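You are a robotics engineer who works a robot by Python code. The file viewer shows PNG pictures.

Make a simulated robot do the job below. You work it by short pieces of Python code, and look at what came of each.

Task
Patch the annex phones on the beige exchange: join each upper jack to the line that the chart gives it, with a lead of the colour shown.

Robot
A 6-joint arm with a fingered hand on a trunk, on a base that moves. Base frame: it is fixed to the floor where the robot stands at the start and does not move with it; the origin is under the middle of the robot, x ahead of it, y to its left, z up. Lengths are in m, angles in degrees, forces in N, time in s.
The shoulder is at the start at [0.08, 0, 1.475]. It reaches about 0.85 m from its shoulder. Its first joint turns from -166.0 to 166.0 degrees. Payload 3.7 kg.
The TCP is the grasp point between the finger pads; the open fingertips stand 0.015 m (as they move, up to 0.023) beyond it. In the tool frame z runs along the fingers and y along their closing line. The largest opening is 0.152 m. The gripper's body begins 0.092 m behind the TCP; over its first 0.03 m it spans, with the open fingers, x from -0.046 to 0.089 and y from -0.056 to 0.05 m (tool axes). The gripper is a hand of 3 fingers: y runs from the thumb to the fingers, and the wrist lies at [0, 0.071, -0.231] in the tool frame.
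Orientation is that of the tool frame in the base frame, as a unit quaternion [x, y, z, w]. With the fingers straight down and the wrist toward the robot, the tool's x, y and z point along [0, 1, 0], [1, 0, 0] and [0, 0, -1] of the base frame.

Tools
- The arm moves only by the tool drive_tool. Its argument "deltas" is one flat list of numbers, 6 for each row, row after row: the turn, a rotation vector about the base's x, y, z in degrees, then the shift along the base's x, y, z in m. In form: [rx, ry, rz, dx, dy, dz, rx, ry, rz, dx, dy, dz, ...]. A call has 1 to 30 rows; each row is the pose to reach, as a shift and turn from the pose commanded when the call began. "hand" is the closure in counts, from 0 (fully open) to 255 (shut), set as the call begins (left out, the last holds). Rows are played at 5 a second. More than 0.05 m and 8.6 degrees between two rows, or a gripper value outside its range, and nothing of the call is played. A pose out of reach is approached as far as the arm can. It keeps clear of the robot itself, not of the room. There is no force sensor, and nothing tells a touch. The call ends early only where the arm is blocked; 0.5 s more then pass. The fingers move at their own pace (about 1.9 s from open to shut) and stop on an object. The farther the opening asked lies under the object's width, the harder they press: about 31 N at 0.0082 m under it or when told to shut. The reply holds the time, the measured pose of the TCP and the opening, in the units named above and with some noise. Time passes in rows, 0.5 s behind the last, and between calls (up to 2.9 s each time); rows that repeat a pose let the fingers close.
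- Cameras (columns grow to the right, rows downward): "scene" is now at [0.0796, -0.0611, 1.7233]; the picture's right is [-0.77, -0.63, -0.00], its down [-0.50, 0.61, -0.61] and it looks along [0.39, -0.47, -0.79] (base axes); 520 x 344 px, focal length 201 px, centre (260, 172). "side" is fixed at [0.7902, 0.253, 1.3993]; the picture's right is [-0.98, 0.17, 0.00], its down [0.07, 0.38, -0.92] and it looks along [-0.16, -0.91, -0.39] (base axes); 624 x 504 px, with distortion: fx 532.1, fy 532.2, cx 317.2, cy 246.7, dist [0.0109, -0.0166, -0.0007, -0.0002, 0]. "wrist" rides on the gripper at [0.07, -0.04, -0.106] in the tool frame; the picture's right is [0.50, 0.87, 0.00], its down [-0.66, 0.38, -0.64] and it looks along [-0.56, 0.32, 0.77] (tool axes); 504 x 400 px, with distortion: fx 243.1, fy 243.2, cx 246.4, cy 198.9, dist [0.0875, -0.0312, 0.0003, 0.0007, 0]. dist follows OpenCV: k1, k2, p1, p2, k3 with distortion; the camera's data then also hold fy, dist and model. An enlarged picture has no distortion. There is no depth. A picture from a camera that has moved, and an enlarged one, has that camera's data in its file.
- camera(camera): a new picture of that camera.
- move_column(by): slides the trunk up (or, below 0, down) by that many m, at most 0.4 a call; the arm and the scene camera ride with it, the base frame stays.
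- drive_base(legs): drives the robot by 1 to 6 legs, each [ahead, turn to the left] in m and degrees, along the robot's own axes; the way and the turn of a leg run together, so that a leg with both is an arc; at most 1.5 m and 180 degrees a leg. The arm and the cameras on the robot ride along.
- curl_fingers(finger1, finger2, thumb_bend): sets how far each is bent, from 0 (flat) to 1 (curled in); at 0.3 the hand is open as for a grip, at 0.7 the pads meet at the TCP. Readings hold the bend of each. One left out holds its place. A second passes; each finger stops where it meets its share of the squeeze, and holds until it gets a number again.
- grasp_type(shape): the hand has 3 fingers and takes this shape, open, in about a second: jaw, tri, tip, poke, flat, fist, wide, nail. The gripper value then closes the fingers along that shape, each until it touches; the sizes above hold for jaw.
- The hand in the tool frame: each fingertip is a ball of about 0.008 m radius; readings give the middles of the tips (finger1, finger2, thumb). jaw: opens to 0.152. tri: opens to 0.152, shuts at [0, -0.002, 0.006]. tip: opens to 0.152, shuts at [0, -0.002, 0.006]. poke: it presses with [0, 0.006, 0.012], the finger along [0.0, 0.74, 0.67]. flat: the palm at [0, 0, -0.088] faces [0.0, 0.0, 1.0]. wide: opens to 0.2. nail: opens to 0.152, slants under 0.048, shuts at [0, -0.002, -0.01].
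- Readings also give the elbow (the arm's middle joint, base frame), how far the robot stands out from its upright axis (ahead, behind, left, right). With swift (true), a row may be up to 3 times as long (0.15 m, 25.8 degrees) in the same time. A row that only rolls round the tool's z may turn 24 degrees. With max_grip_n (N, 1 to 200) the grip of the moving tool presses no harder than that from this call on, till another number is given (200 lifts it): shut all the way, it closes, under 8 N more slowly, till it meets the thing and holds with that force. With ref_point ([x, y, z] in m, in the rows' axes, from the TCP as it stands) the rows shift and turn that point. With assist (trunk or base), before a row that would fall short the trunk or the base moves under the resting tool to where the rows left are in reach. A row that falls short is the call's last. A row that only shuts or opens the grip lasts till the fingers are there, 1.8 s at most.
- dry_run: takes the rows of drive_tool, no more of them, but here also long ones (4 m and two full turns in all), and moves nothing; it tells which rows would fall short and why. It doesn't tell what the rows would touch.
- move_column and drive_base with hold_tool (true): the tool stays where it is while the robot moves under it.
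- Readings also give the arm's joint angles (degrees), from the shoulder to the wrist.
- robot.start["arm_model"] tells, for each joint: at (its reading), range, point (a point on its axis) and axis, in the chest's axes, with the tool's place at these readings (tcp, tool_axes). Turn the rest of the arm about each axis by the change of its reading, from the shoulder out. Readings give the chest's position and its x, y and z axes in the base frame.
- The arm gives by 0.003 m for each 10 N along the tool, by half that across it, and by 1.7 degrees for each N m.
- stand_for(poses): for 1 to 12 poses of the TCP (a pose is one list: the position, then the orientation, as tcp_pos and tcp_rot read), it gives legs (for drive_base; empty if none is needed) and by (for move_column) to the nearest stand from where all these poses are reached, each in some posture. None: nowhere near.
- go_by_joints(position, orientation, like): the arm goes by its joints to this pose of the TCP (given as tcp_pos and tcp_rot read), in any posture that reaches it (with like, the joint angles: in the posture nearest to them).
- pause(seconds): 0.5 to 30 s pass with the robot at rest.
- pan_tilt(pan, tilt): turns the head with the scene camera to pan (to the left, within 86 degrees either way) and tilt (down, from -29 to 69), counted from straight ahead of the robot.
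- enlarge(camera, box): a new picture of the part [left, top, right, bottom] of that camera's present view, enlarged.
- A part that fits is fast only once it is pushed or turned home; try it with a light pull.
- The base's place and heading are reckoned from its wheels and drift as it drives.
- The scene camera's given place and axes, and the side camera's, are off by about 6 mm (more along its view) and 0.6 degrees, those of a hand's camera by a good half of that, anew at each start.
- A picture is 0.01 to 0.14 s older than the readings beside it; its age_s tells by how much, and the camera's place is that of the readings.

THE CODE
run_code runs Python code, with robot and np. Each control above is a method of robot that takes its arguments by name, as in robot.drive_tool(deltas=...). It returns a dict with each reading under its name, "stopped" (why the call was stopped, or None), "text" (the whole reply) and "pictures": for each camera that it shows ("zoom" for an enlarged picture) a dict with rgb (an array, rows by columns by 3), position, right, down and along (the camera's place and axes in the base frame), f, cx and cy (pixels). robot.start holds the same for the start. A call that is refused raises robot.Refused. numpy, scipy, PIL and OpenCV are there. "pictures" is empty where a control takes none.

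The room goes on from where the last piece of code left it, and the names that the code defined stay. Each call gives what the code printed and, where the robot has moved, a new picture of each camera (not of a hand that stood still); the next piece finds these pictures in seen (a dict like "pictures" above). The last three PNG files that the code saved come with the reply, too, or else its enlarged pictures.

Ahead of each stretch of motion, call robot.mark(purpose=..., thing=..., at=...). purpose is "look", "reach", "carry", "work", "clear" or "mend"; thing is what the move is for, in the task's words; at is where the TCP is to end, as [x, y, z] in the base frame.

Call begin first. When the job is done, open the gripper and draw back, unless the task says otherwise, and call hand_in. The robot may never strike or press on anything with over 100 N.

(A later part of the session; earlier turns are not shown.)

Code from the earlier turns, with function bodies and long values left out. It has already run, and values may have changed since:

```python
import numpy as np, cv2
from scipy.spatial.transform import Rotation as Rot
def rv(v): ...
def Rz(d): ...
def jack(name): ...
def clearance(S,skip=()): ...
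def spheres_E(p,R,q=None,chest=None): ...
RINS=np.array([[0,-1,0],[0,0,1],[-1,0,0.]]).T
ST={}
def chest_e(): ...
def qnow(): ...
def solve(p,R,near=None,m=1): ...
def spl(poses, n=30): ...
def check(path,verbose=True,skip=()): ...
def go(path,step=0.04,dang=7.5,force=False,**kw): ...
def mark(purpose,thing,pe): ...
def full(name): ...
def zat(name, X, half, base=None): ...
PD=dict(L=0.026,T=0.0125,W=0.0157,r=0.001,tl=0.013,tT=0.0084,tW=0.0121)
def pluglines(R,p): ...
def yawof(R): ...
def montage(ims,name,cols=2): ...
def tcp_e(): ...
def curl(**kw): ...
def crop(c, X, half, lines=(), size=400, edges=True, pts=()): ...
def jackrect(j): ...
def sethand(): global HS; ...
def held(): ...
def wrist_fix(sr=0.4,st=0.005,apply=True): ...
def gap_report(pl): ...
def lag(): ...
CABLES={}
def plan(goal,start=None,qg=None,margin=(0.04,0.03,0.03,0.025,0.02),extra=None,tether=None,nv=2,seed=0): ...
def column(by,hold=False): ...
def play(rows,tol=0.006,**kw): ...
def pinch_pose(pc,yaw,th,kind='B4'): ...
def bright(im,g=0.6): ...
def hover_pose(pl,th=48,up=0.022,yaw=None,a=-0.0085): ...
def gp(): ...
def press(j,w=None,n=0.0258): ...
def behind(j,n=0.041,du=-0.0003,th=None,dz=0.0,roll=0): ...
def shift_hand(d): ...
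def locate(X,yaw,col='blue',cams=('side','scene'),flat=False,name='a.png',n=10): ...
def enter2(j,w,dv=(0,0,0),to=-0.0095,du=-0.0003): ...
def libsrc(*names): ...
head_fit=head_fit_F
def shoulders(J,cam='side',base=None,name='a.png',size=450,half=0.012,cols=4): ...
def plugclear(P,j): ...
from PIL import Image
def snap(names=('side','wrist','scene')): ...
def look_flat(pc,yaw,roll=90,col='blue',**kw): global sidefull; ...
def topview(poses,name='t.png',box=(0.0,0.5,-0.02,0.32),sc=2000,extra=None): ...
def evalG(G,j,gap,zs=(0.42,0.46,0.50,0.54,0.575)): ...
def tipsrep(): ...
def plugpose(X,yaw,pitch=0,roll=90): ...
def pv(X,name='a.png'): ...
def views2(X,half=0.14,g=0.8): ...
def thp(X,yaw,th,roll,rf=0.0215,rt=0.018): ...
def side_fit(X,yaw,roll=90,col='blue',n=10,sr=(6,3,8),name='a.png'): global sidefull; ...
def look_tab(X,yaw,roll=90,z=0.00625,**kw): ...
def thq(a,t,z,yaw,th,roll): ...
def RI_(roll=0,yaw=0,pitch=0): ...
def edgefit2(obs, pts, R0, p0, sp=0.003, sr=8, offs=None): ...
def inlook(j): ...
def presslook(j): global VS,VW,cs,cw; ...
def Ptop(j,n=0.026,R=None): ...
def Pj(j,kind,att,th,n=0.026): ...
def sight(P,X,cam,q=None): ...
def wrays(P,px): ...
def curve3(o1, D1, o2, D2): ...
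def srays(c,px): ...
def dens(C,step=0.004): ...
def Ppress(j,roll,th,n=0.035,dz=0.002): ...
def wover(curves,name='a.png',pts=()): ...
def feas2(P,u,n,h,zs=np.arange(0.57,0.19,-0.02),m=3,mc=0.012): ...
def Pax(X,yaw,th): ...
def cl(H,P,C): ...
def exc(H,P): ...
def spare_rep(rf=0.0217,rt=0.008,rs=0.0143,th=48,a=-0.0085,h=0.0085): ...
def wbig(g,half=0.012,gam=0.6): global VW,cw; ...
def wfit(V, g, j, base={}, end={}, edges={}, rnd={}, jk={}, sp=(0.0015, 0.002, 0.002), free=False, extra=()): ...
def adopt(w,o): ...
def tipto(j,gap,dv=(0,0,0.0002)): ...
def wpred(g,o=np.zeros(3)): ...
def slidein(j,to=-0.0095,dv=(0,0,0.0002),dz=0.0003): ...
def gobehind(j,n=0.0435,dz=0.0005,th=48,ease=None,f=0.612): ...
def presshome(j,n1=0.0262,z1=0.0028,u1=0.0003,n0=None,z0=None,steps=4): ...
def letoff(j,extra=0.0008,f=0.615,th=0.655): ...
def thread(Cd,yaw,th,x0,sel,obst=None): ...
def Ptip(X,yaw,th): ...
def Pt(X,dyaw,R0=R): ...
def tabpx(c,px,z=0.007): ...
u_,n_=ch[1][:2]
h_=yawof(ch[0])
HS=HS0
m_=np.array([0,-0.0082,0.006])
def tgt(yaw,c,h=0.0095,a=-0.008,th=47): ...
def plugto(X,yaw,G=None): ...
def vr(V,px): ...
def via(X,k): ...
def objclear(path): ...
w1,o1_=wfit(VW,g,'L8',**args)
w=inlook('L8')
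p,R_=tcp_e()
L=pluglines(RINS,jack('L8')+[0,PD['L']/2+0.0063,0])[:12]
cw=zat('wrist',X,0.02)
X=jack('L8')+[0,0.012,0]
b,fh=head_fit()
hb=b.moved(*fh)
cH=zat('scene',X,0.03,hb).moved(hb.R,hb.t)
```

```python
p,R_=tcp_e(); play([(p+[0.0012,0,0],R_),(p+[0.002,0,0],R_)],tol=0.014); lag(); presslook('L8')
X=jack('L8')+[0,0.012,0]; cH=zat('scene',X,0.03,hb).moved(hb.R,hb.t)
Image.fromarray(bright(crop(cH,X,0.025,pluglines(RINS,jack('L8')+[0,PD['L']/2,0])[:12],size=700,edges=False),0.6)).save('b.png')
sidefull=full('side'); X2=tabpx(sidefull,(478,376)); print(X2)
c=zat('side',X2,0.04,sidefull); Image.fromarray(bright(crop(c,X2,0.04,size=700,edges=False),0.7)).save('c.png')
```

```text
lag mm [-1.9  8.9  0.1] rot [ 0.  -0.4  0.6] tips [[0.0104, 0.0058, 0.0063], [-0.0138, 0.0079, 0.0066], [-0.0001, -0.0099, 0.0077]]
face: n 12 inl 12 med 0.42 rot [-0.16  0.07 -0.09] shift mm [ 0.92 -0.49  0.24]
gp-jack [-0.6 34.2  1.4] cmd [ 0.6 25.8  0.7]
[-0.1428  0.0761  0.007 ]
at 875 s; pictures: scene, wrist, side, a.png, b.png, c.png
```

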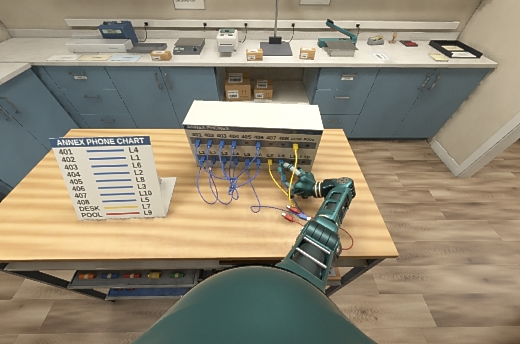

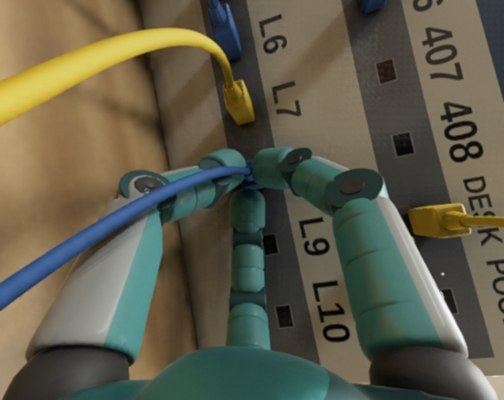

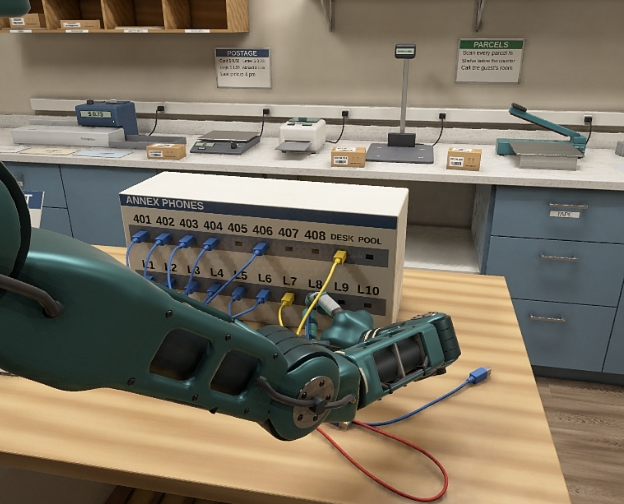

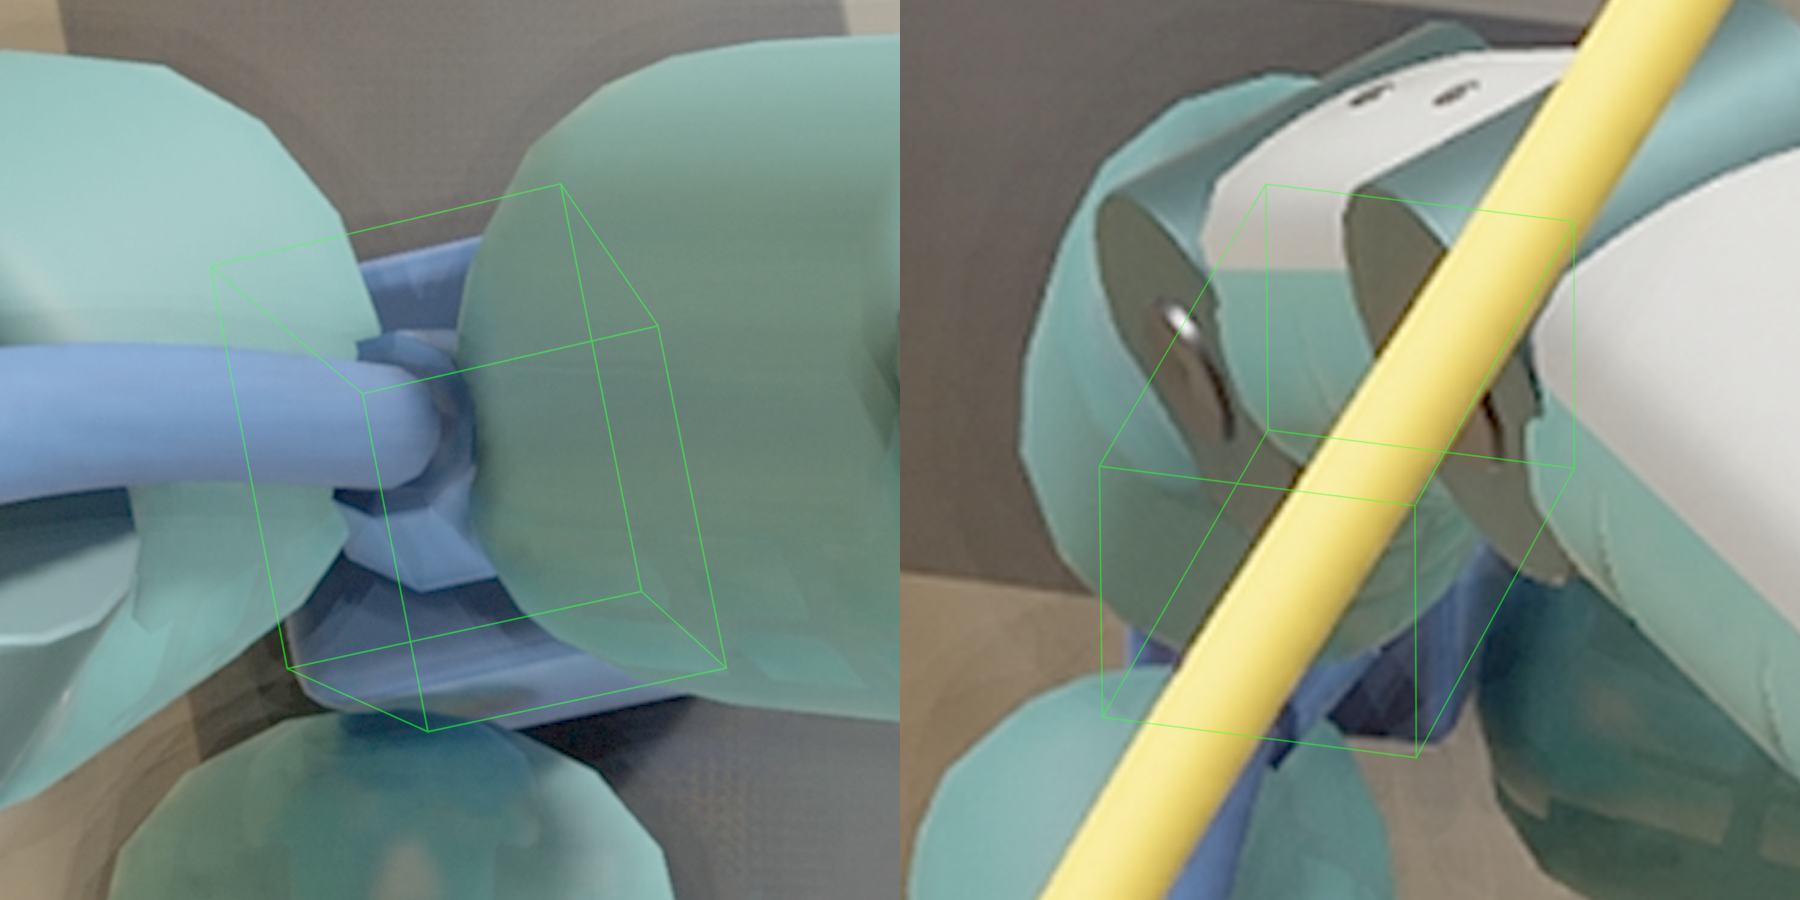

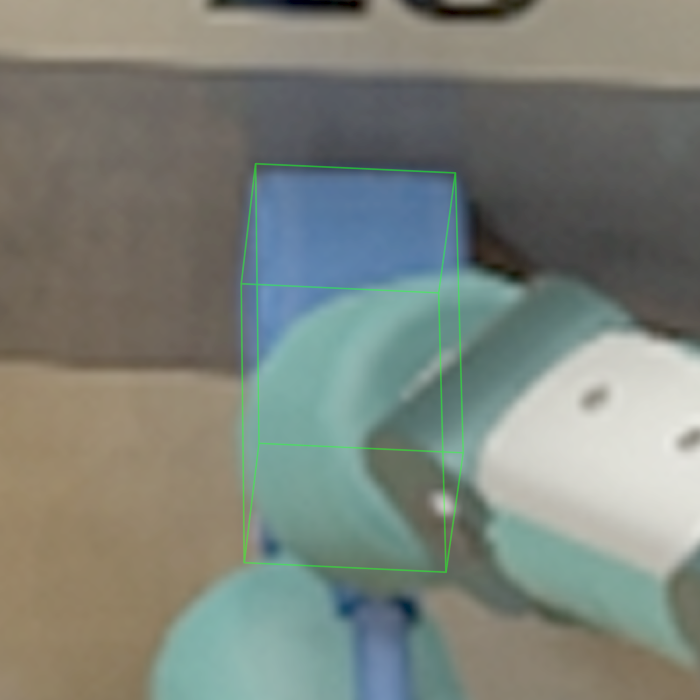

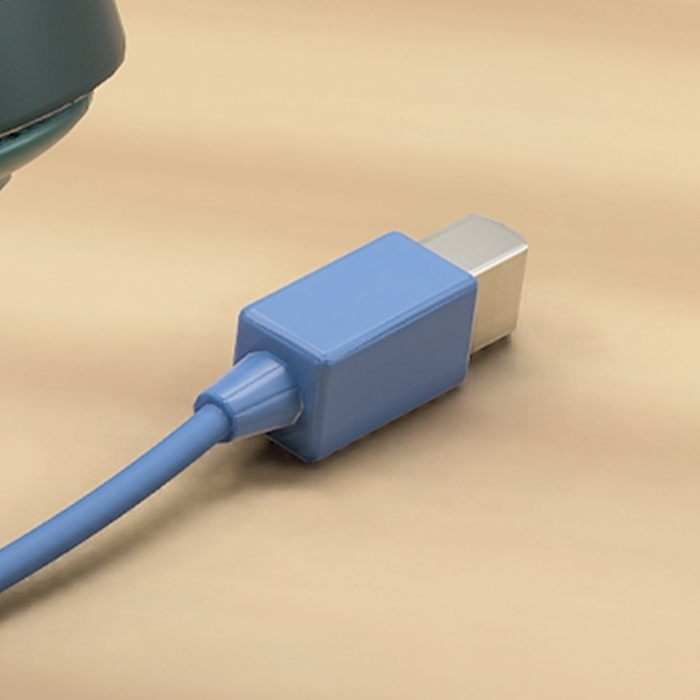

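```python
plG2=locate(X2,-128,cams=('side',))
for th in (44,48):
    print(th,feas2(pinch_pose(plG2[1]+[0,0,0.003],yawof(plG2[0]),th),u_,n_,h_),feas2(pinch_pose(plG2[1]+[0,0,0.035],yawof(plG2[0]),th),u_,n_,h_),feas2(Pj('405','B4','top',th),u_,n_,h_),feas2(Pj('405','B4','top',th,n=0.06),u_,n_,h_))
print(chest_e()[1])
```

```text
score 77.5 med 0.66 [-0.1431  0.076   0.0076] yaw -130.7 tilt [-0.4 -0.3 -0. ] off [[-0.0, 0.0, -0.1]]
44 33-55(111) 37-57(111) 51-57(1) 55-57(35)
48 31-57(111) 35-57(111) 49-57(3) 53-57(37)
[0.192  0.6791 0.4114]
at 875 s; pictures: a.png
```

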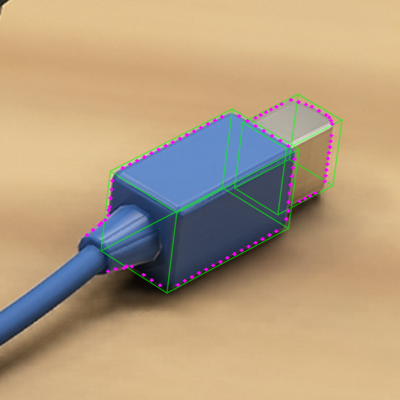

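```python
letoff('L8',extra=0.0003,f=0.60,th=0.66)
p,R_=tcp_e()
plG2=(Rz(-130.7),np.array([-0.1431,0.0768,PD['W']/2]))
Ph=hover_pose(plG2,th=47,up=0.036); Ph=(Ph[0]+plG2[0][:,1]*0.002,Ph[1])
v=Rot.from_matrix(Ph[1]@R_.T).as_rotvec()
way=[(p+x,R_) for x in ((-0.008,0.003,0.001),(-0.03,0.008,0.003),(-0.06,0.012,0.008))]+[(p+[-0.10,0.02,0.022],rv(v*0.12)@R_),(p+[-0.17,0.035,0.03],rv(v*0.5)@R_),(Ph[0]+[0.025,0,0.016],rv(v*0.92)@R_),Ph]
path=spl(way,n=8); print(check(path))
print([round(1e3*cl(HS[:-2],P,CABLES['Y'])) for P in path[::4]])
print([round(1e3*clearance(spheres_E(*P,solve(*P,m=-5),chest_e()))['table']) for P in path[::4]])
```

```text
lag mm [-0.9  2.7 -0.7] rot [ 0.2 -0.2  0.1] tips [[0.0104, 0.0058, 0.0063], [-0.0138, 0.0079, 0.0066], [-0.0001, -0.0094, 0.0071]]
LIMIT qmin [  30.   36.   29.  -29. -119.  -58.] qmax [  44.   49.   89.   60. -102.  -33.] end [  30.   36.   81.  -29. -104.  -33.] jump 5.4 {'table': 16, 'exch': 16, 'chart': 424, 'plugs': 1}
(False, {'table': np.float64(0.016488601968636496), 'exch': np.float64(0.015579635314586983), 'chart': np.float64(0.4240964681920139), 'plugs': np.float64(0.0007940381825515038)})
[16, 19, 36, 46, 59, 69, 78, 86, 92, 98, 104, 112, 124, 135]
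[16, 20, 26, 40, 47, 52, 58, 61, 62, 62, 59, 56, 50, 42]
at 877 s; pictures: scene, wrist, side
```

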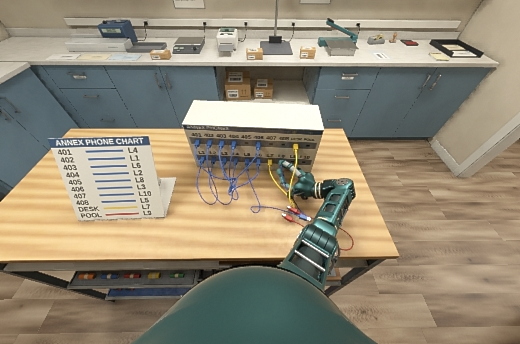

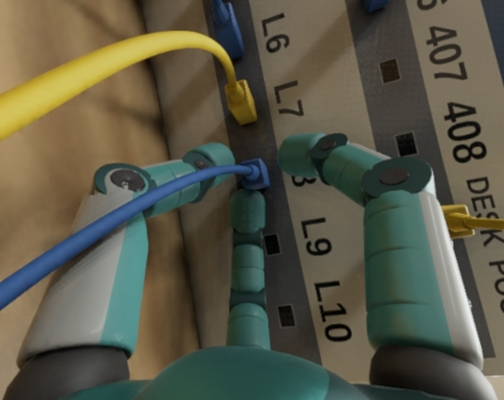

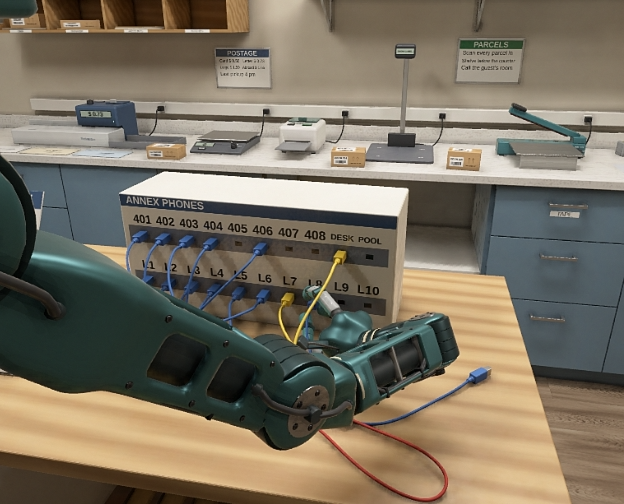

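```python
ex=[(p+x,R_) for x in ((-0.008,0.003,0.001),(-0.03,0.008,0.003),(-0.06,0.010,0.007))]
rest=plan(Ph,start=ex[-1],margin=(0.03,0.03,0.03,0.025,0.02))
path=spl(ex,n=5)+rest; ok,best=check(path)
if ok:
    mark('reach','blue lead for 405-L8: its free plug',Ph[0]-[0,0,0.03])
    go(path,step=0.03); lag()
    column(0.55-chest_e()[1][2],hold=True); lag(); print(chest_e()[1],qnow().round())
    curl(finger1=0.56,finger2=0.668,thumb_bend=0.70); sethand()
    pl,off=look_flat(plG2[1],-130.7,roll=0)
    shoulders(['L8','L7','DESK','L5'],name='b.png')
```

```text
plan len 0.24 clear(table,exch,chart,plugs,cables) [ 23.  23. 439.  36.  33.] mid [ 30.  44. 454.  61.  57.] tcp lo [-0.14  0.05  0.05] hi [0.07 0.09 0.08]
ok qmin [  30.   36.   26.  -29. -114.  -60.] qmax [  45.   51.   81.   60. -102.  -33.] end [  30.   36.   81.  -29. -104.  -33.] jump 2.9 {'table': 16, 'exch': 14, 'chart': 421, 'plugs': 0}
ok qmin [  30.   36.   26.  -29. -114.  -60.] qmax [  45.   51.   81.   60. -102.  -33.] end [  30.   36.   81.  -29. -104.  -33.] jump 2.9 {'table': 16, 'exch': 14, 'chart': 421, 'plugs': 0}
lag mm [-1.2  0.6 -0.8] rot [-0.  0.  0.] tips [[0.0243, 0.0146, 0.006], [-0.0138, 0.0079, 0.0066], [0.0001, -0.0158, 0.0057]]
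lag mm [-0.7  0.5 -1.8] rot [ 0. -0.  0.] tips [[0.0243, 0.0146, 0.006], [-0.0138, 0.0079, 0.0066], [0.0001, -0.0158, 0.0057]]
[0.1917 0.6743 0.55  ] [ 30.  33.  56. -29. -80. -20.]
score 71.8 [-0.1434  0.0756  0.0075] yaw -131.1 tilt [ 0.1 -0.2  0. ] off [[-0.0, 0.0, 0.0], [0.8, -0.0, -0.6]]
tips (a,t,z) [[-18.6, 26.6, 41.6], [0.4, -10.4, 57.6], [-14.4, -13.4, 41.6]]
at 884 s; pictures: scene, wrist, side, a.png, b.png
```

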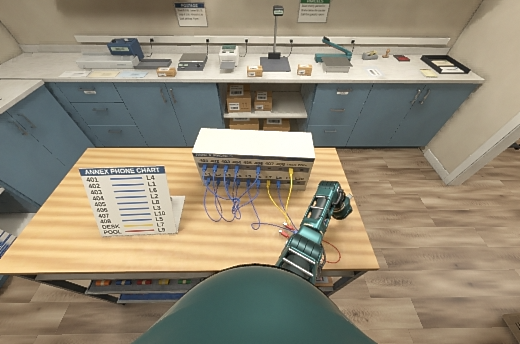

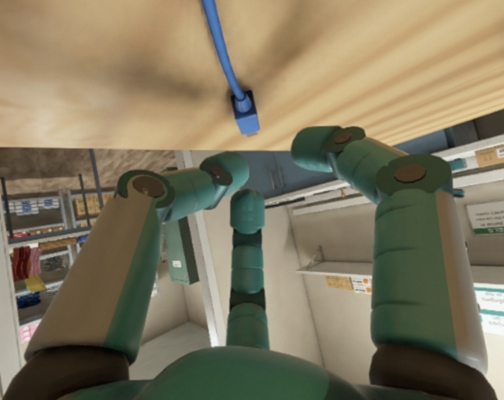

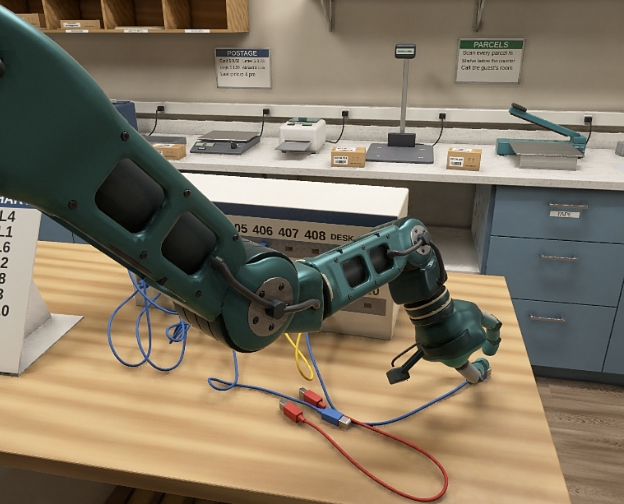

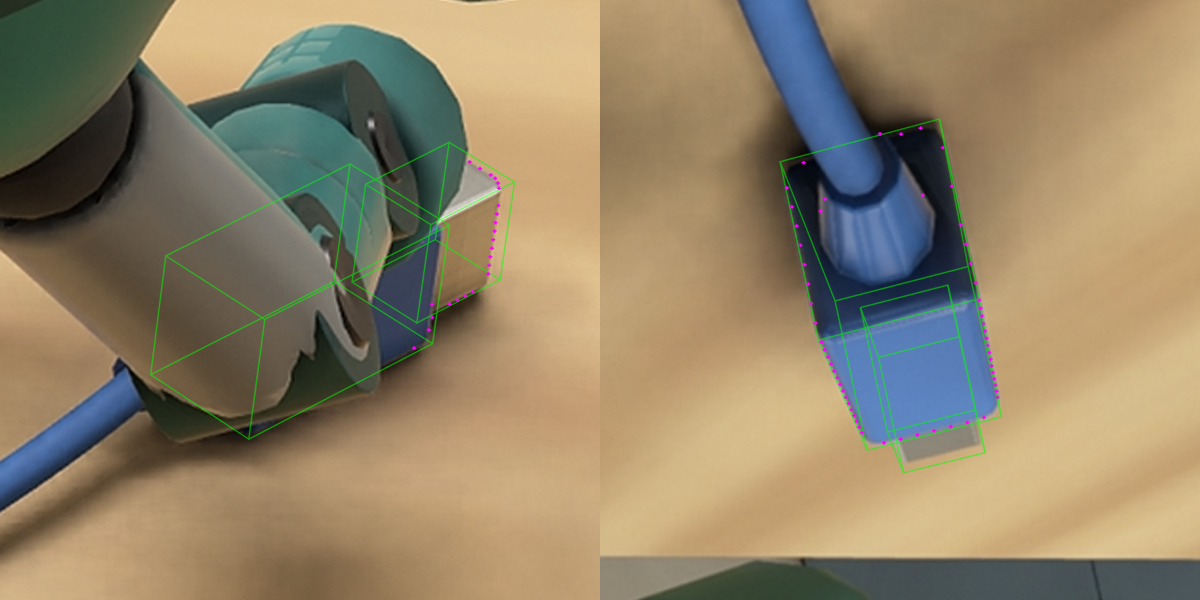

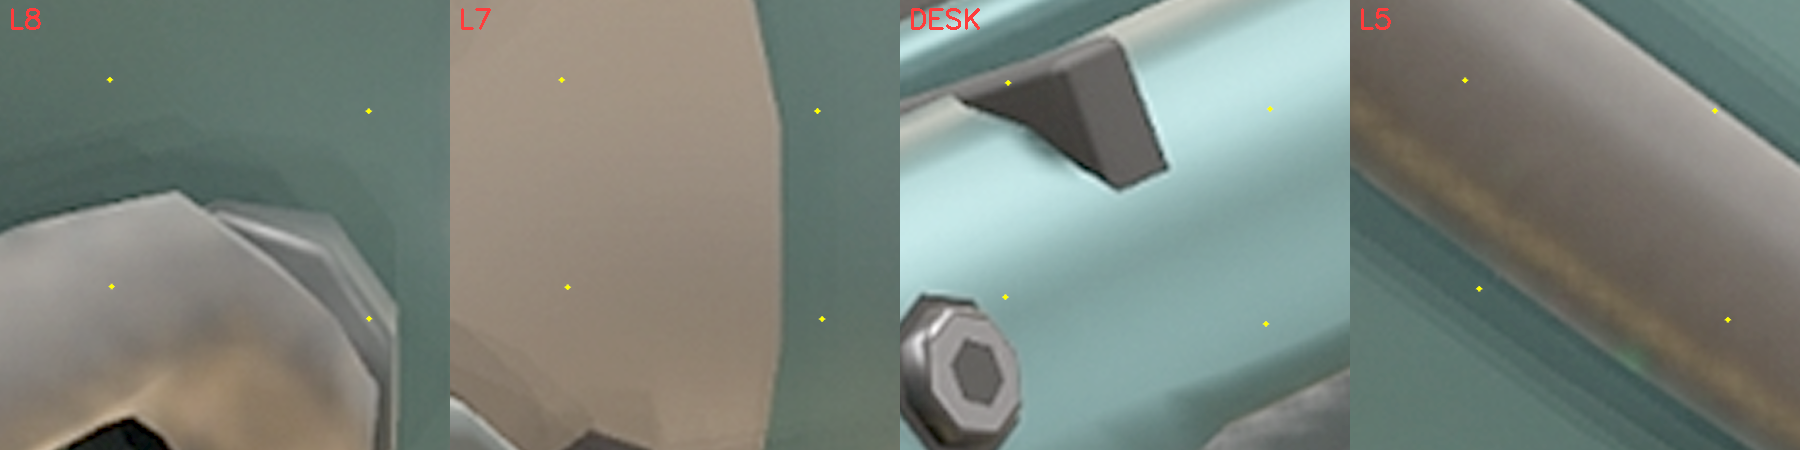

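```python
shift_hand(off); pl=(Rz(-131),np.array([pl[1][0],pl[1][1],PD['W']/2])); Rp=pl[0]
def tx(x,z,a=-0.006,yaw=-134,th=47,base=None):
    Rt=pinch_pose([0,0,0],yaw,th)[1]; b_=pl[1]*[1,1,0] if base is None else base
    return (b_+Rp@[a,x*1e-3-PD['T']/2,z*1e-3]-Rt@m_,Rt)
rows=[tx(-9.5,33,a=-0.010),tx(-10.5,21,a=-0.007),tx(-10.3,13.5),tx(-8,12.8),tx(-5.5,14.6),tx(-3,16),tx(0,17),tx(2.5,17),tx(5,17)]
print(check(rows)); mark('work','blue lead for 405-L8: roll its plug flat',rows[-1][0]); play(rows); lag()
pc=pl[1]*[1,1,0]+Rp@[0,0.0134,PD['T']/2]
cw=zat('wrist',pc,0.03); sidefull=full('side'); cs=zat('side',pc,0.035,sidefull)
L=pluglines(Rp@rv([np.pi/2,0,0]),pc)
montage([bright(crop(cs,pc,0.035,L,size=800,edges=False),0.7),bright(crop(cw,pc,0.028,L,size=800,edges=False),0.6)],'a.png')
```

```text
ok qmin [ 29.  35.  39. -31. -78. -15.] qmax [ 30.  39.  50. -30. -72. -10.] end [ 29.  39.  39. -31. -73. -10.] jump 6.4 {'table': 4, 'exch': 87, 'chart': 468, 'plugs': 111}
(np.True_, {'table': np.float64(0.0035639075052047685), 'exch': np.float64(0.08719984412761414), 'chart': np.float64(0.46813095668823296), 'plugs': np.float64(0.11062445417707177)})
lag mm [ 0.5 -0.9  0.3] rot [-0.1 -0.  -0.1] tips [[0.0297, 0.0178, 0.0057], [-0.0138, 0.0079, 0.0066], [0.0, -0.0093, 0.0065]]
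at 887 s; pictures: scene, wrist, side, a.png
```

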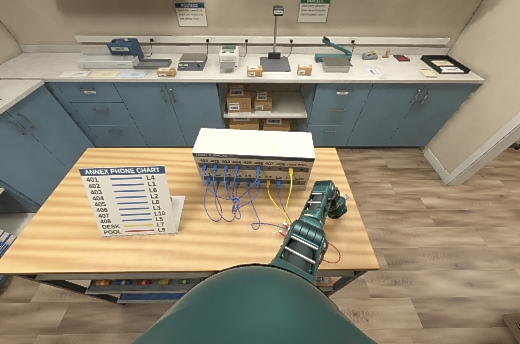

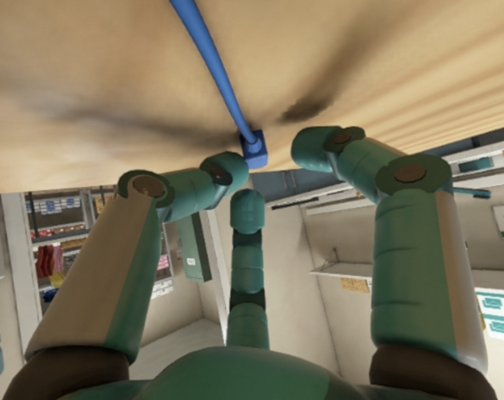

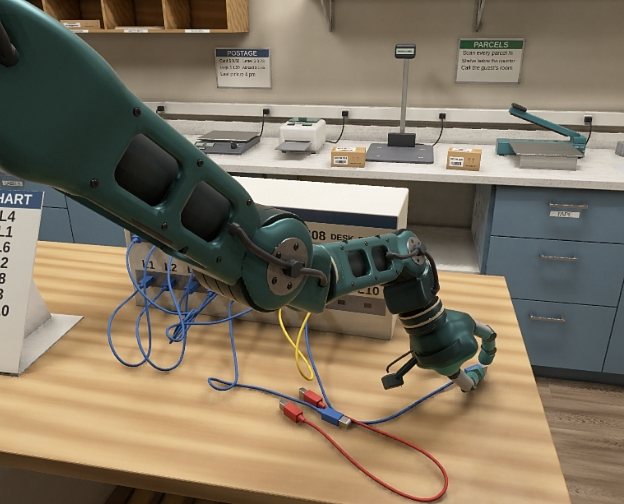

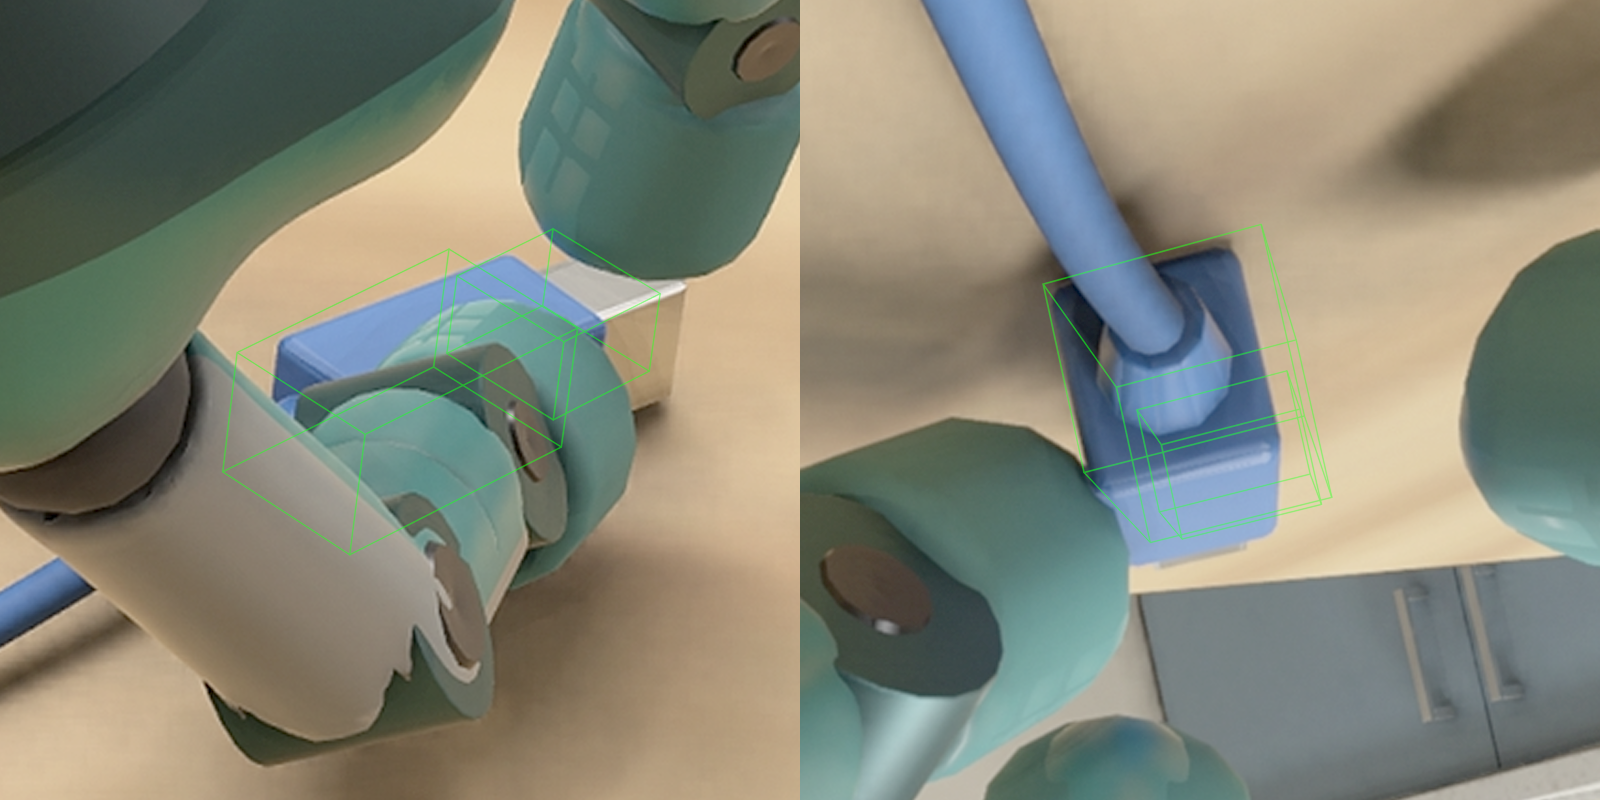

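```python
pl2,off=look_flat(pl[1]+Rp@[0,0.011,0],-135,roll=0); tipsrep()
```

```text
score 68.4 [-0.1361  0.0673  0.0074] yaw -137.5 tilt [-0.3 -0.7 -0. ] off [[-0.0, -0.0, -0.0], [0.0, 0.2, 0.5]]
tips (a,t,z) [[-12.6, 25.9, 16.7], [8.4, -10.1, 32.7], [-6.3, -13.8, 16.6]]
[0.56, 0.66, 0.7] [[29.7, 17.8, 5.7], [-13.8, 7.9, 6.6], [0.0, -9.3, 6.5]] apart 40.2
at 887 s; pictures: a.png
```

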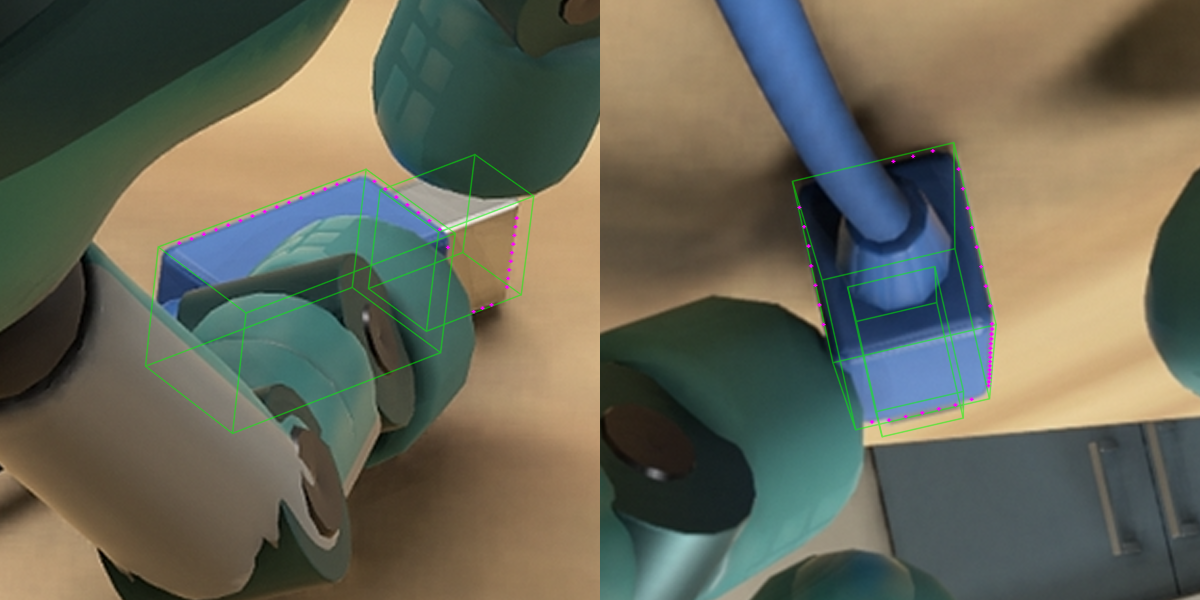

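```python
shift_hand(off); pl=(Rz(-137.5),np.array([pl2[1][0],pl2[1][1],PD['W']/2])); Rp=pl[0]
curl(finger1=0.593); sethand(); tipsrep(); mf=np.array(ST['r']['fingertips'][0]); mf=np.array([0.0250,0.0150,0.006])*0.5+mf*0.5
def fx(x,z,a=-0.0075,yaw=-141,th=47):
    Rt=pinch_pose([0,0,0],yaw,th)[1]
    return (pl[1]*[1,1,0]+Rp@[a,x*1e-3-PD['T']/2,z*1e-3]-Rt@mf,Rt)
def ball(psi,pen=1.2):
    s=1.2+8*np.radians(psi); c,sn=np.cos(np.radians(psi)),np.sin(np.radians(psi)); h=22.2-pen
    return 12.5-s*c+h*sn, s*sn+h*c
rows=[fx(26,24,yaw=-136),fx(17,27,yaw=-139),fx(11.5,26),fx(11.3,22.5),fx(*ball(0))]+[fx(*ball(a)) for a in (10,20,32,44,56,68)]
print([np.round(ball(a),1).tolist() for a in (0,20,44,68,80)]); print(check(rows))
mark('work','blue lead for 405-L8: roll its plug flat',rows[-1][0]); play(rows); lag()
pc=pl[1]*[1,1,0]+Rp@[0,0.0134,PD['T']/2]
cw=zat('wrist',pc,0.03); sidefull=full('side'); cs=zat('side',pc,0.035,sidefull)
L=pluglines(Rp@rv([np.pi/2,0,0]),pc)
montage([bright(crop(cs,pc,0.035,L,size=800,edges=False),0.7),bright(crop(cw,pc,0.028,L,size=800,edges=False),0.6)],'a.png')
```

```text
[0.59, 0.66, 0.7] [[24.7, 15.0, 7.1], [-13.8, 7.9, 6.6], [0.0, -9.3, 6.5]] apart 34.7
[[11.3, 21.0], [15.9, 21.1], [21.8, 20.2], [28.0, 17.8], [31.0, 15.8]]
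ok qmin [ 27.  40.  29. -32. -77.  -8.] qmax [ 28.  44.  40. -31. -73.   1.] end [ 27.  44.  29. -32. -73.   1.] jump 2.4 {'table': 9, 'exch': 84, 'chart': 465, 'plugs': 95}
(np.True_, {'table': np.float64(0.009026865949338093), 'exch': np.float64(0.08393204085524747), 'chart': np.float64(0.4648494190283979), 'plugs': np.float64(0.09508633866249207)})
lag mm [1.3 0.5 1.5] rot [-0.1 -0.1  0. ] tips [[0.0259, 0.0149, 0.006], [-0.0138, 0.0079, 0.0066], [0.0, -0.0093, 0.0065]]
at 890 s; pictures: scene, wrist, side, a.png
```

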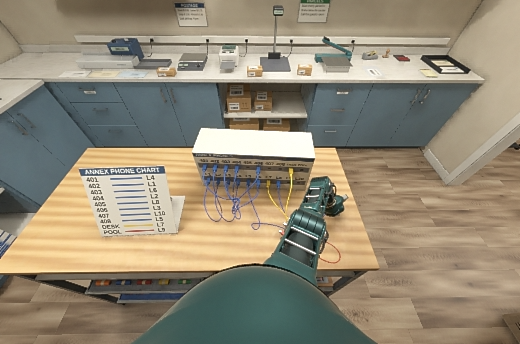

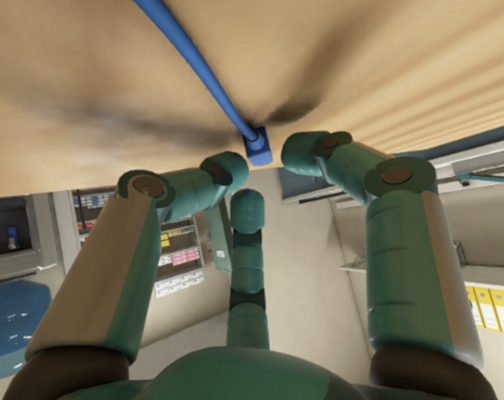

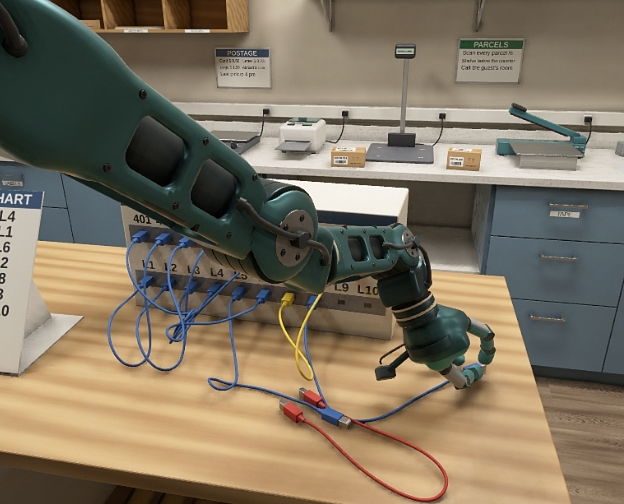

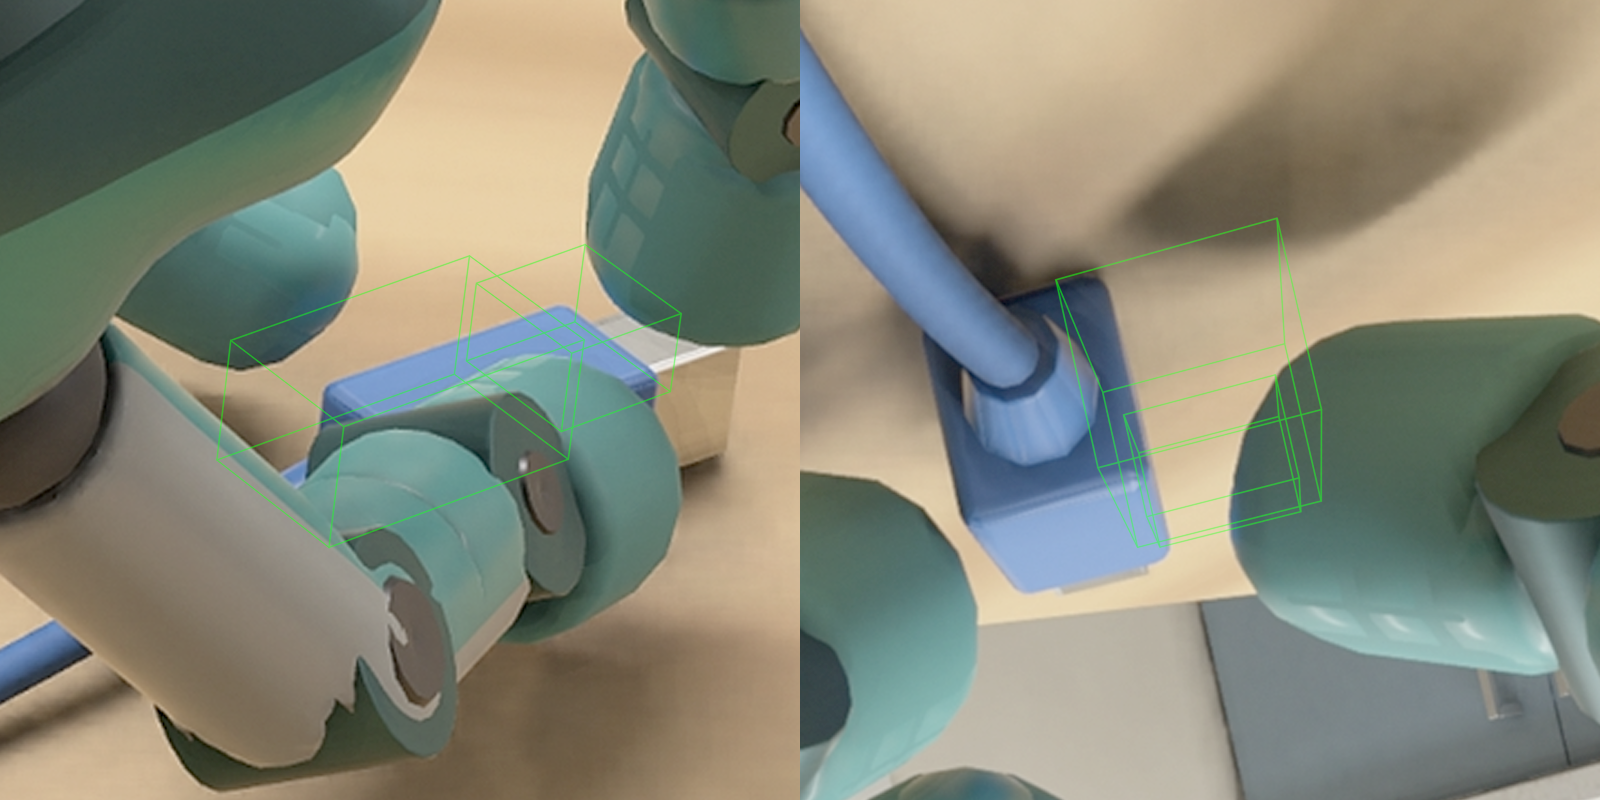

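```python
pl2,off=look_flat(pl[1]+Rp@[0,0.002,0],-137,roll=0)
shift_hand(off); pl=(Rz(yawof(pl2[0])),np.array([pl2[1][0],pl2[1][1],PD['W']/2])); Rp=pl[0]; yw=yawof(Rp)-3; mf=np.array([0.0255,0.015,0.006])
rows=[fx(23,24,yaw=yw),fx(16,26.5,yaw=yw),fx(11,25,yaw=yw),fx(10.5,22,yaw=yw),fx(10.5,19.8,yaw=yw)]
if check(rows)[0]: play(rows); lag(); tipsrep(); gap_report(pl)
pc=pl[1]
cw=zat('wrist',pc,0.03); sidefull=full('side'); cs=zat('side',pc,0.035,sidefull)
L=pluglines(Rp,pc)
montage([bright(crop(cs,pc,0.035,L,size=800,edges=False),0.7),bright(crop(cw,pc,0.028,L,size=800,edges=False),0.6)],'a.png')
```

```text
score 87.3 [-0.1341  0.0644  0.0075] yaw -139.0 tilt [-0.8 -0.3 -0. ] off [[-0.0, 0.0, -0.0], [0.8, -0.3, 0.6]]
tips (a,t,z) [[-9.8, 19.4, 18.2], [6.9, -13.7, 34.0], [-8.0, -16.0, 17.9]]
ok qmin [ 27.  41.  33. -31. -77.  -3.] qmax [ 28.  43.  38. -31. -76.  -0.] end [ 28.  41.  35. -31. -76.  -2.] jump 3.9 {'table': 11, 'exch': 84, 'chart': 464, 'plugs': 97}
lag mm [-0.5 -2.3  2.6] rot [-0.3 -0.1  0. ] tips [[0.0243, 0.0143, 0.0047], [-0.0138, 0.0079, 0.0066], [0.0, -0.0093, 0.0065]]
[0.6, 0.66, 0.7] [[24.3, 14.3, 4.7], [-13.8, 7.9, 6.6], [0.0, -9.3, 6.5]] apart 33.9
balls (a,t,height) mm  left [-8.2  2.9 20.9] right [ -6.6 -31.   19.3] tucked [  8.4 -28.9  35.3]
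at 892 s; pictures: scene, wrist, side, a.png
```

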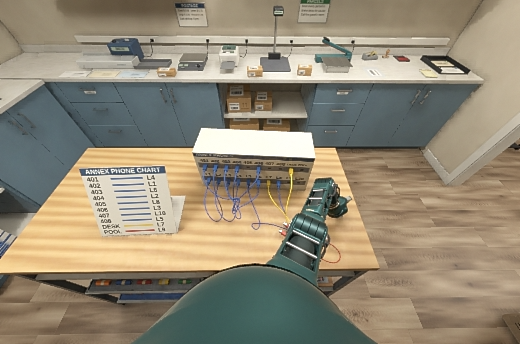

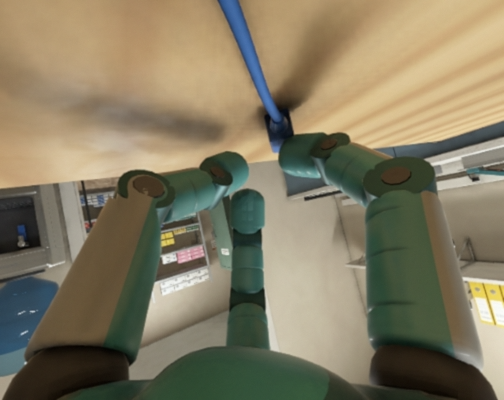

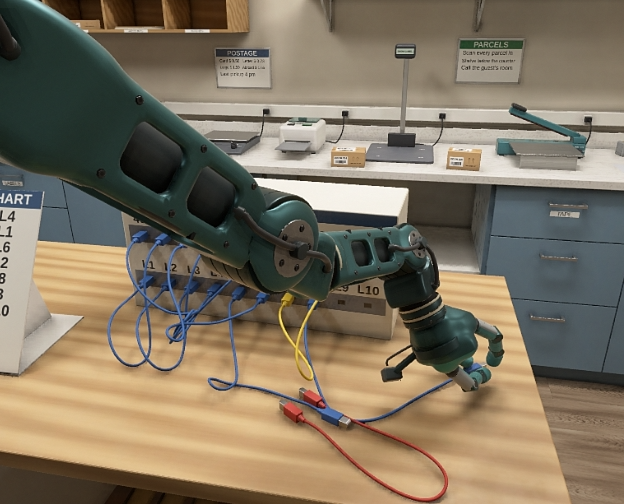

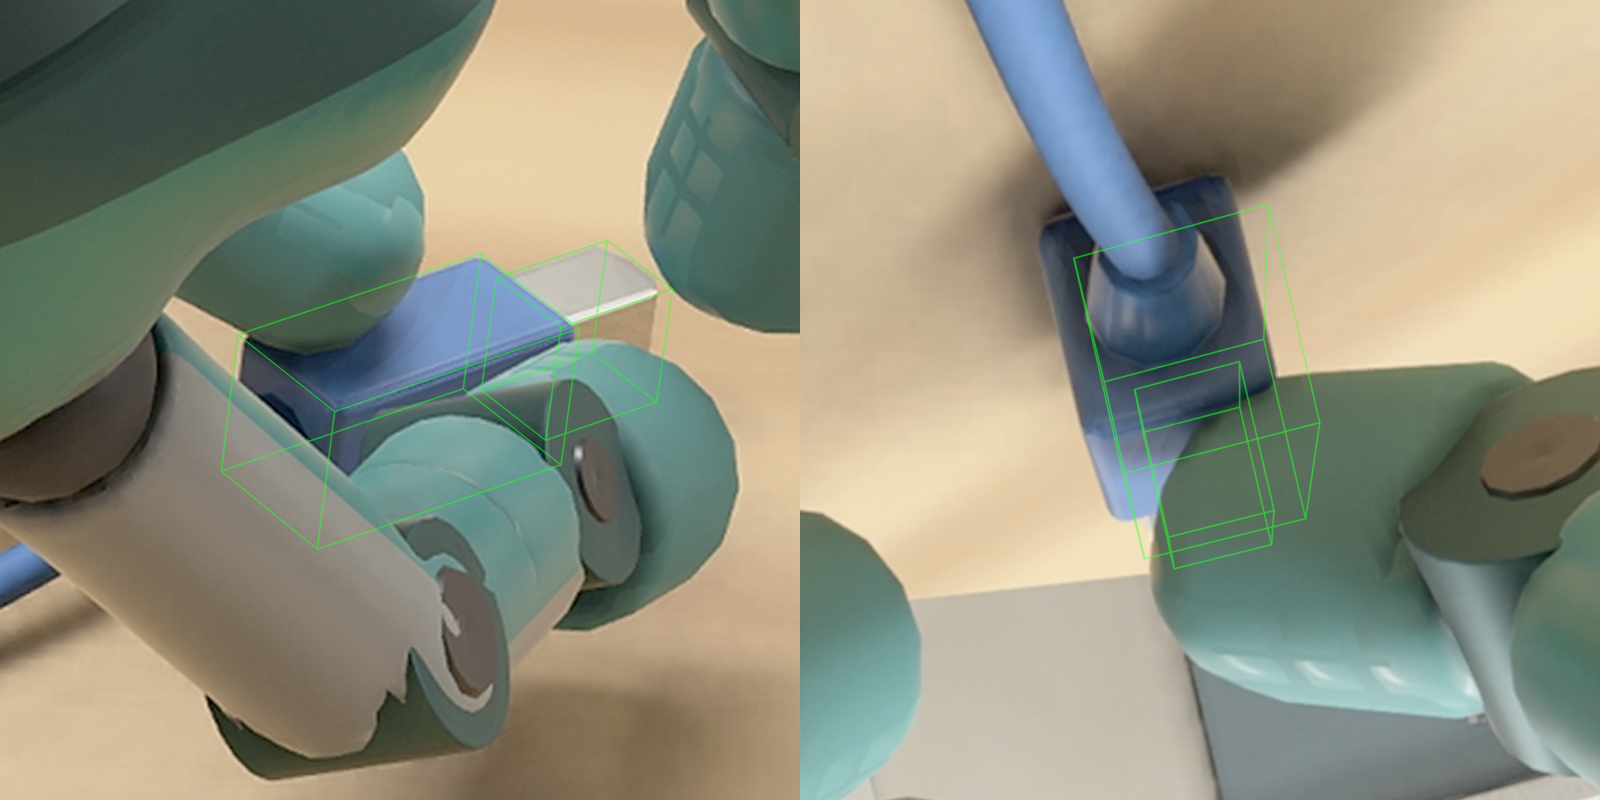

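```python
def ball2(psi,dz=2.6):
    x,z=ball(psi,0); return x-0.8-1.2*np.sin(np.radians(psi)),z-dz
rows=[fx(*ball2(a),yaw=yw) for a in (8,16,25,34,43,50)]
if check(rows)[0]: play(rows); lag(); tipsrep(); gap_report(pl)
pc=pl[1]*[1,1,0]+Rp@[0,0.0134,PD['T']/2]
cw=zat('wrist',pc,0.03); sidefull=full('side'); cs=zat('side',pc,0.035,sidefull)
L=pluglines(Rp@rv([np.pi/2,0,0]),pc)
montage([bright(crop(cs,pc,0.035,L,size=800,edges=False),0.7),bright(crop(cw,pc,0.028,L,size=800,edges=False),0.6)],'a.png')
```

```text
ok qmin [ 27.  43.  26. -32. -75.  -1.] qmax [ 28.  46.  32. -31. -72.   2.] end [ 27.  46.  26. -32. -72.   2.] jump 1.7 {'table': 9, 'exch': 84, 'chart': 466, 'plugs': 95}
lag mm [-1.   0.8 -1.1] rot [-0.  -0.1  0.2] tips [[0.0263, 0.0146, 0.0058], [-0.0138, 0.0079, 0.0066], [0.0, -0.0093, 0.0065]]
[0.58, 0.66, 0.7] [[26.3, 14.6, 5.8], [-13.8, 7.9, 6.6], [0.0, -9.3, 6.5]] apart 35.5
balls (a,t,height) mm  left [-8.2 16.6 17.5] right [ -6.6 -18.9  17.4] tucked [  8.4 -16.9  33.5]
at 893 s; pictures: scene, wrist, side, a.png
```

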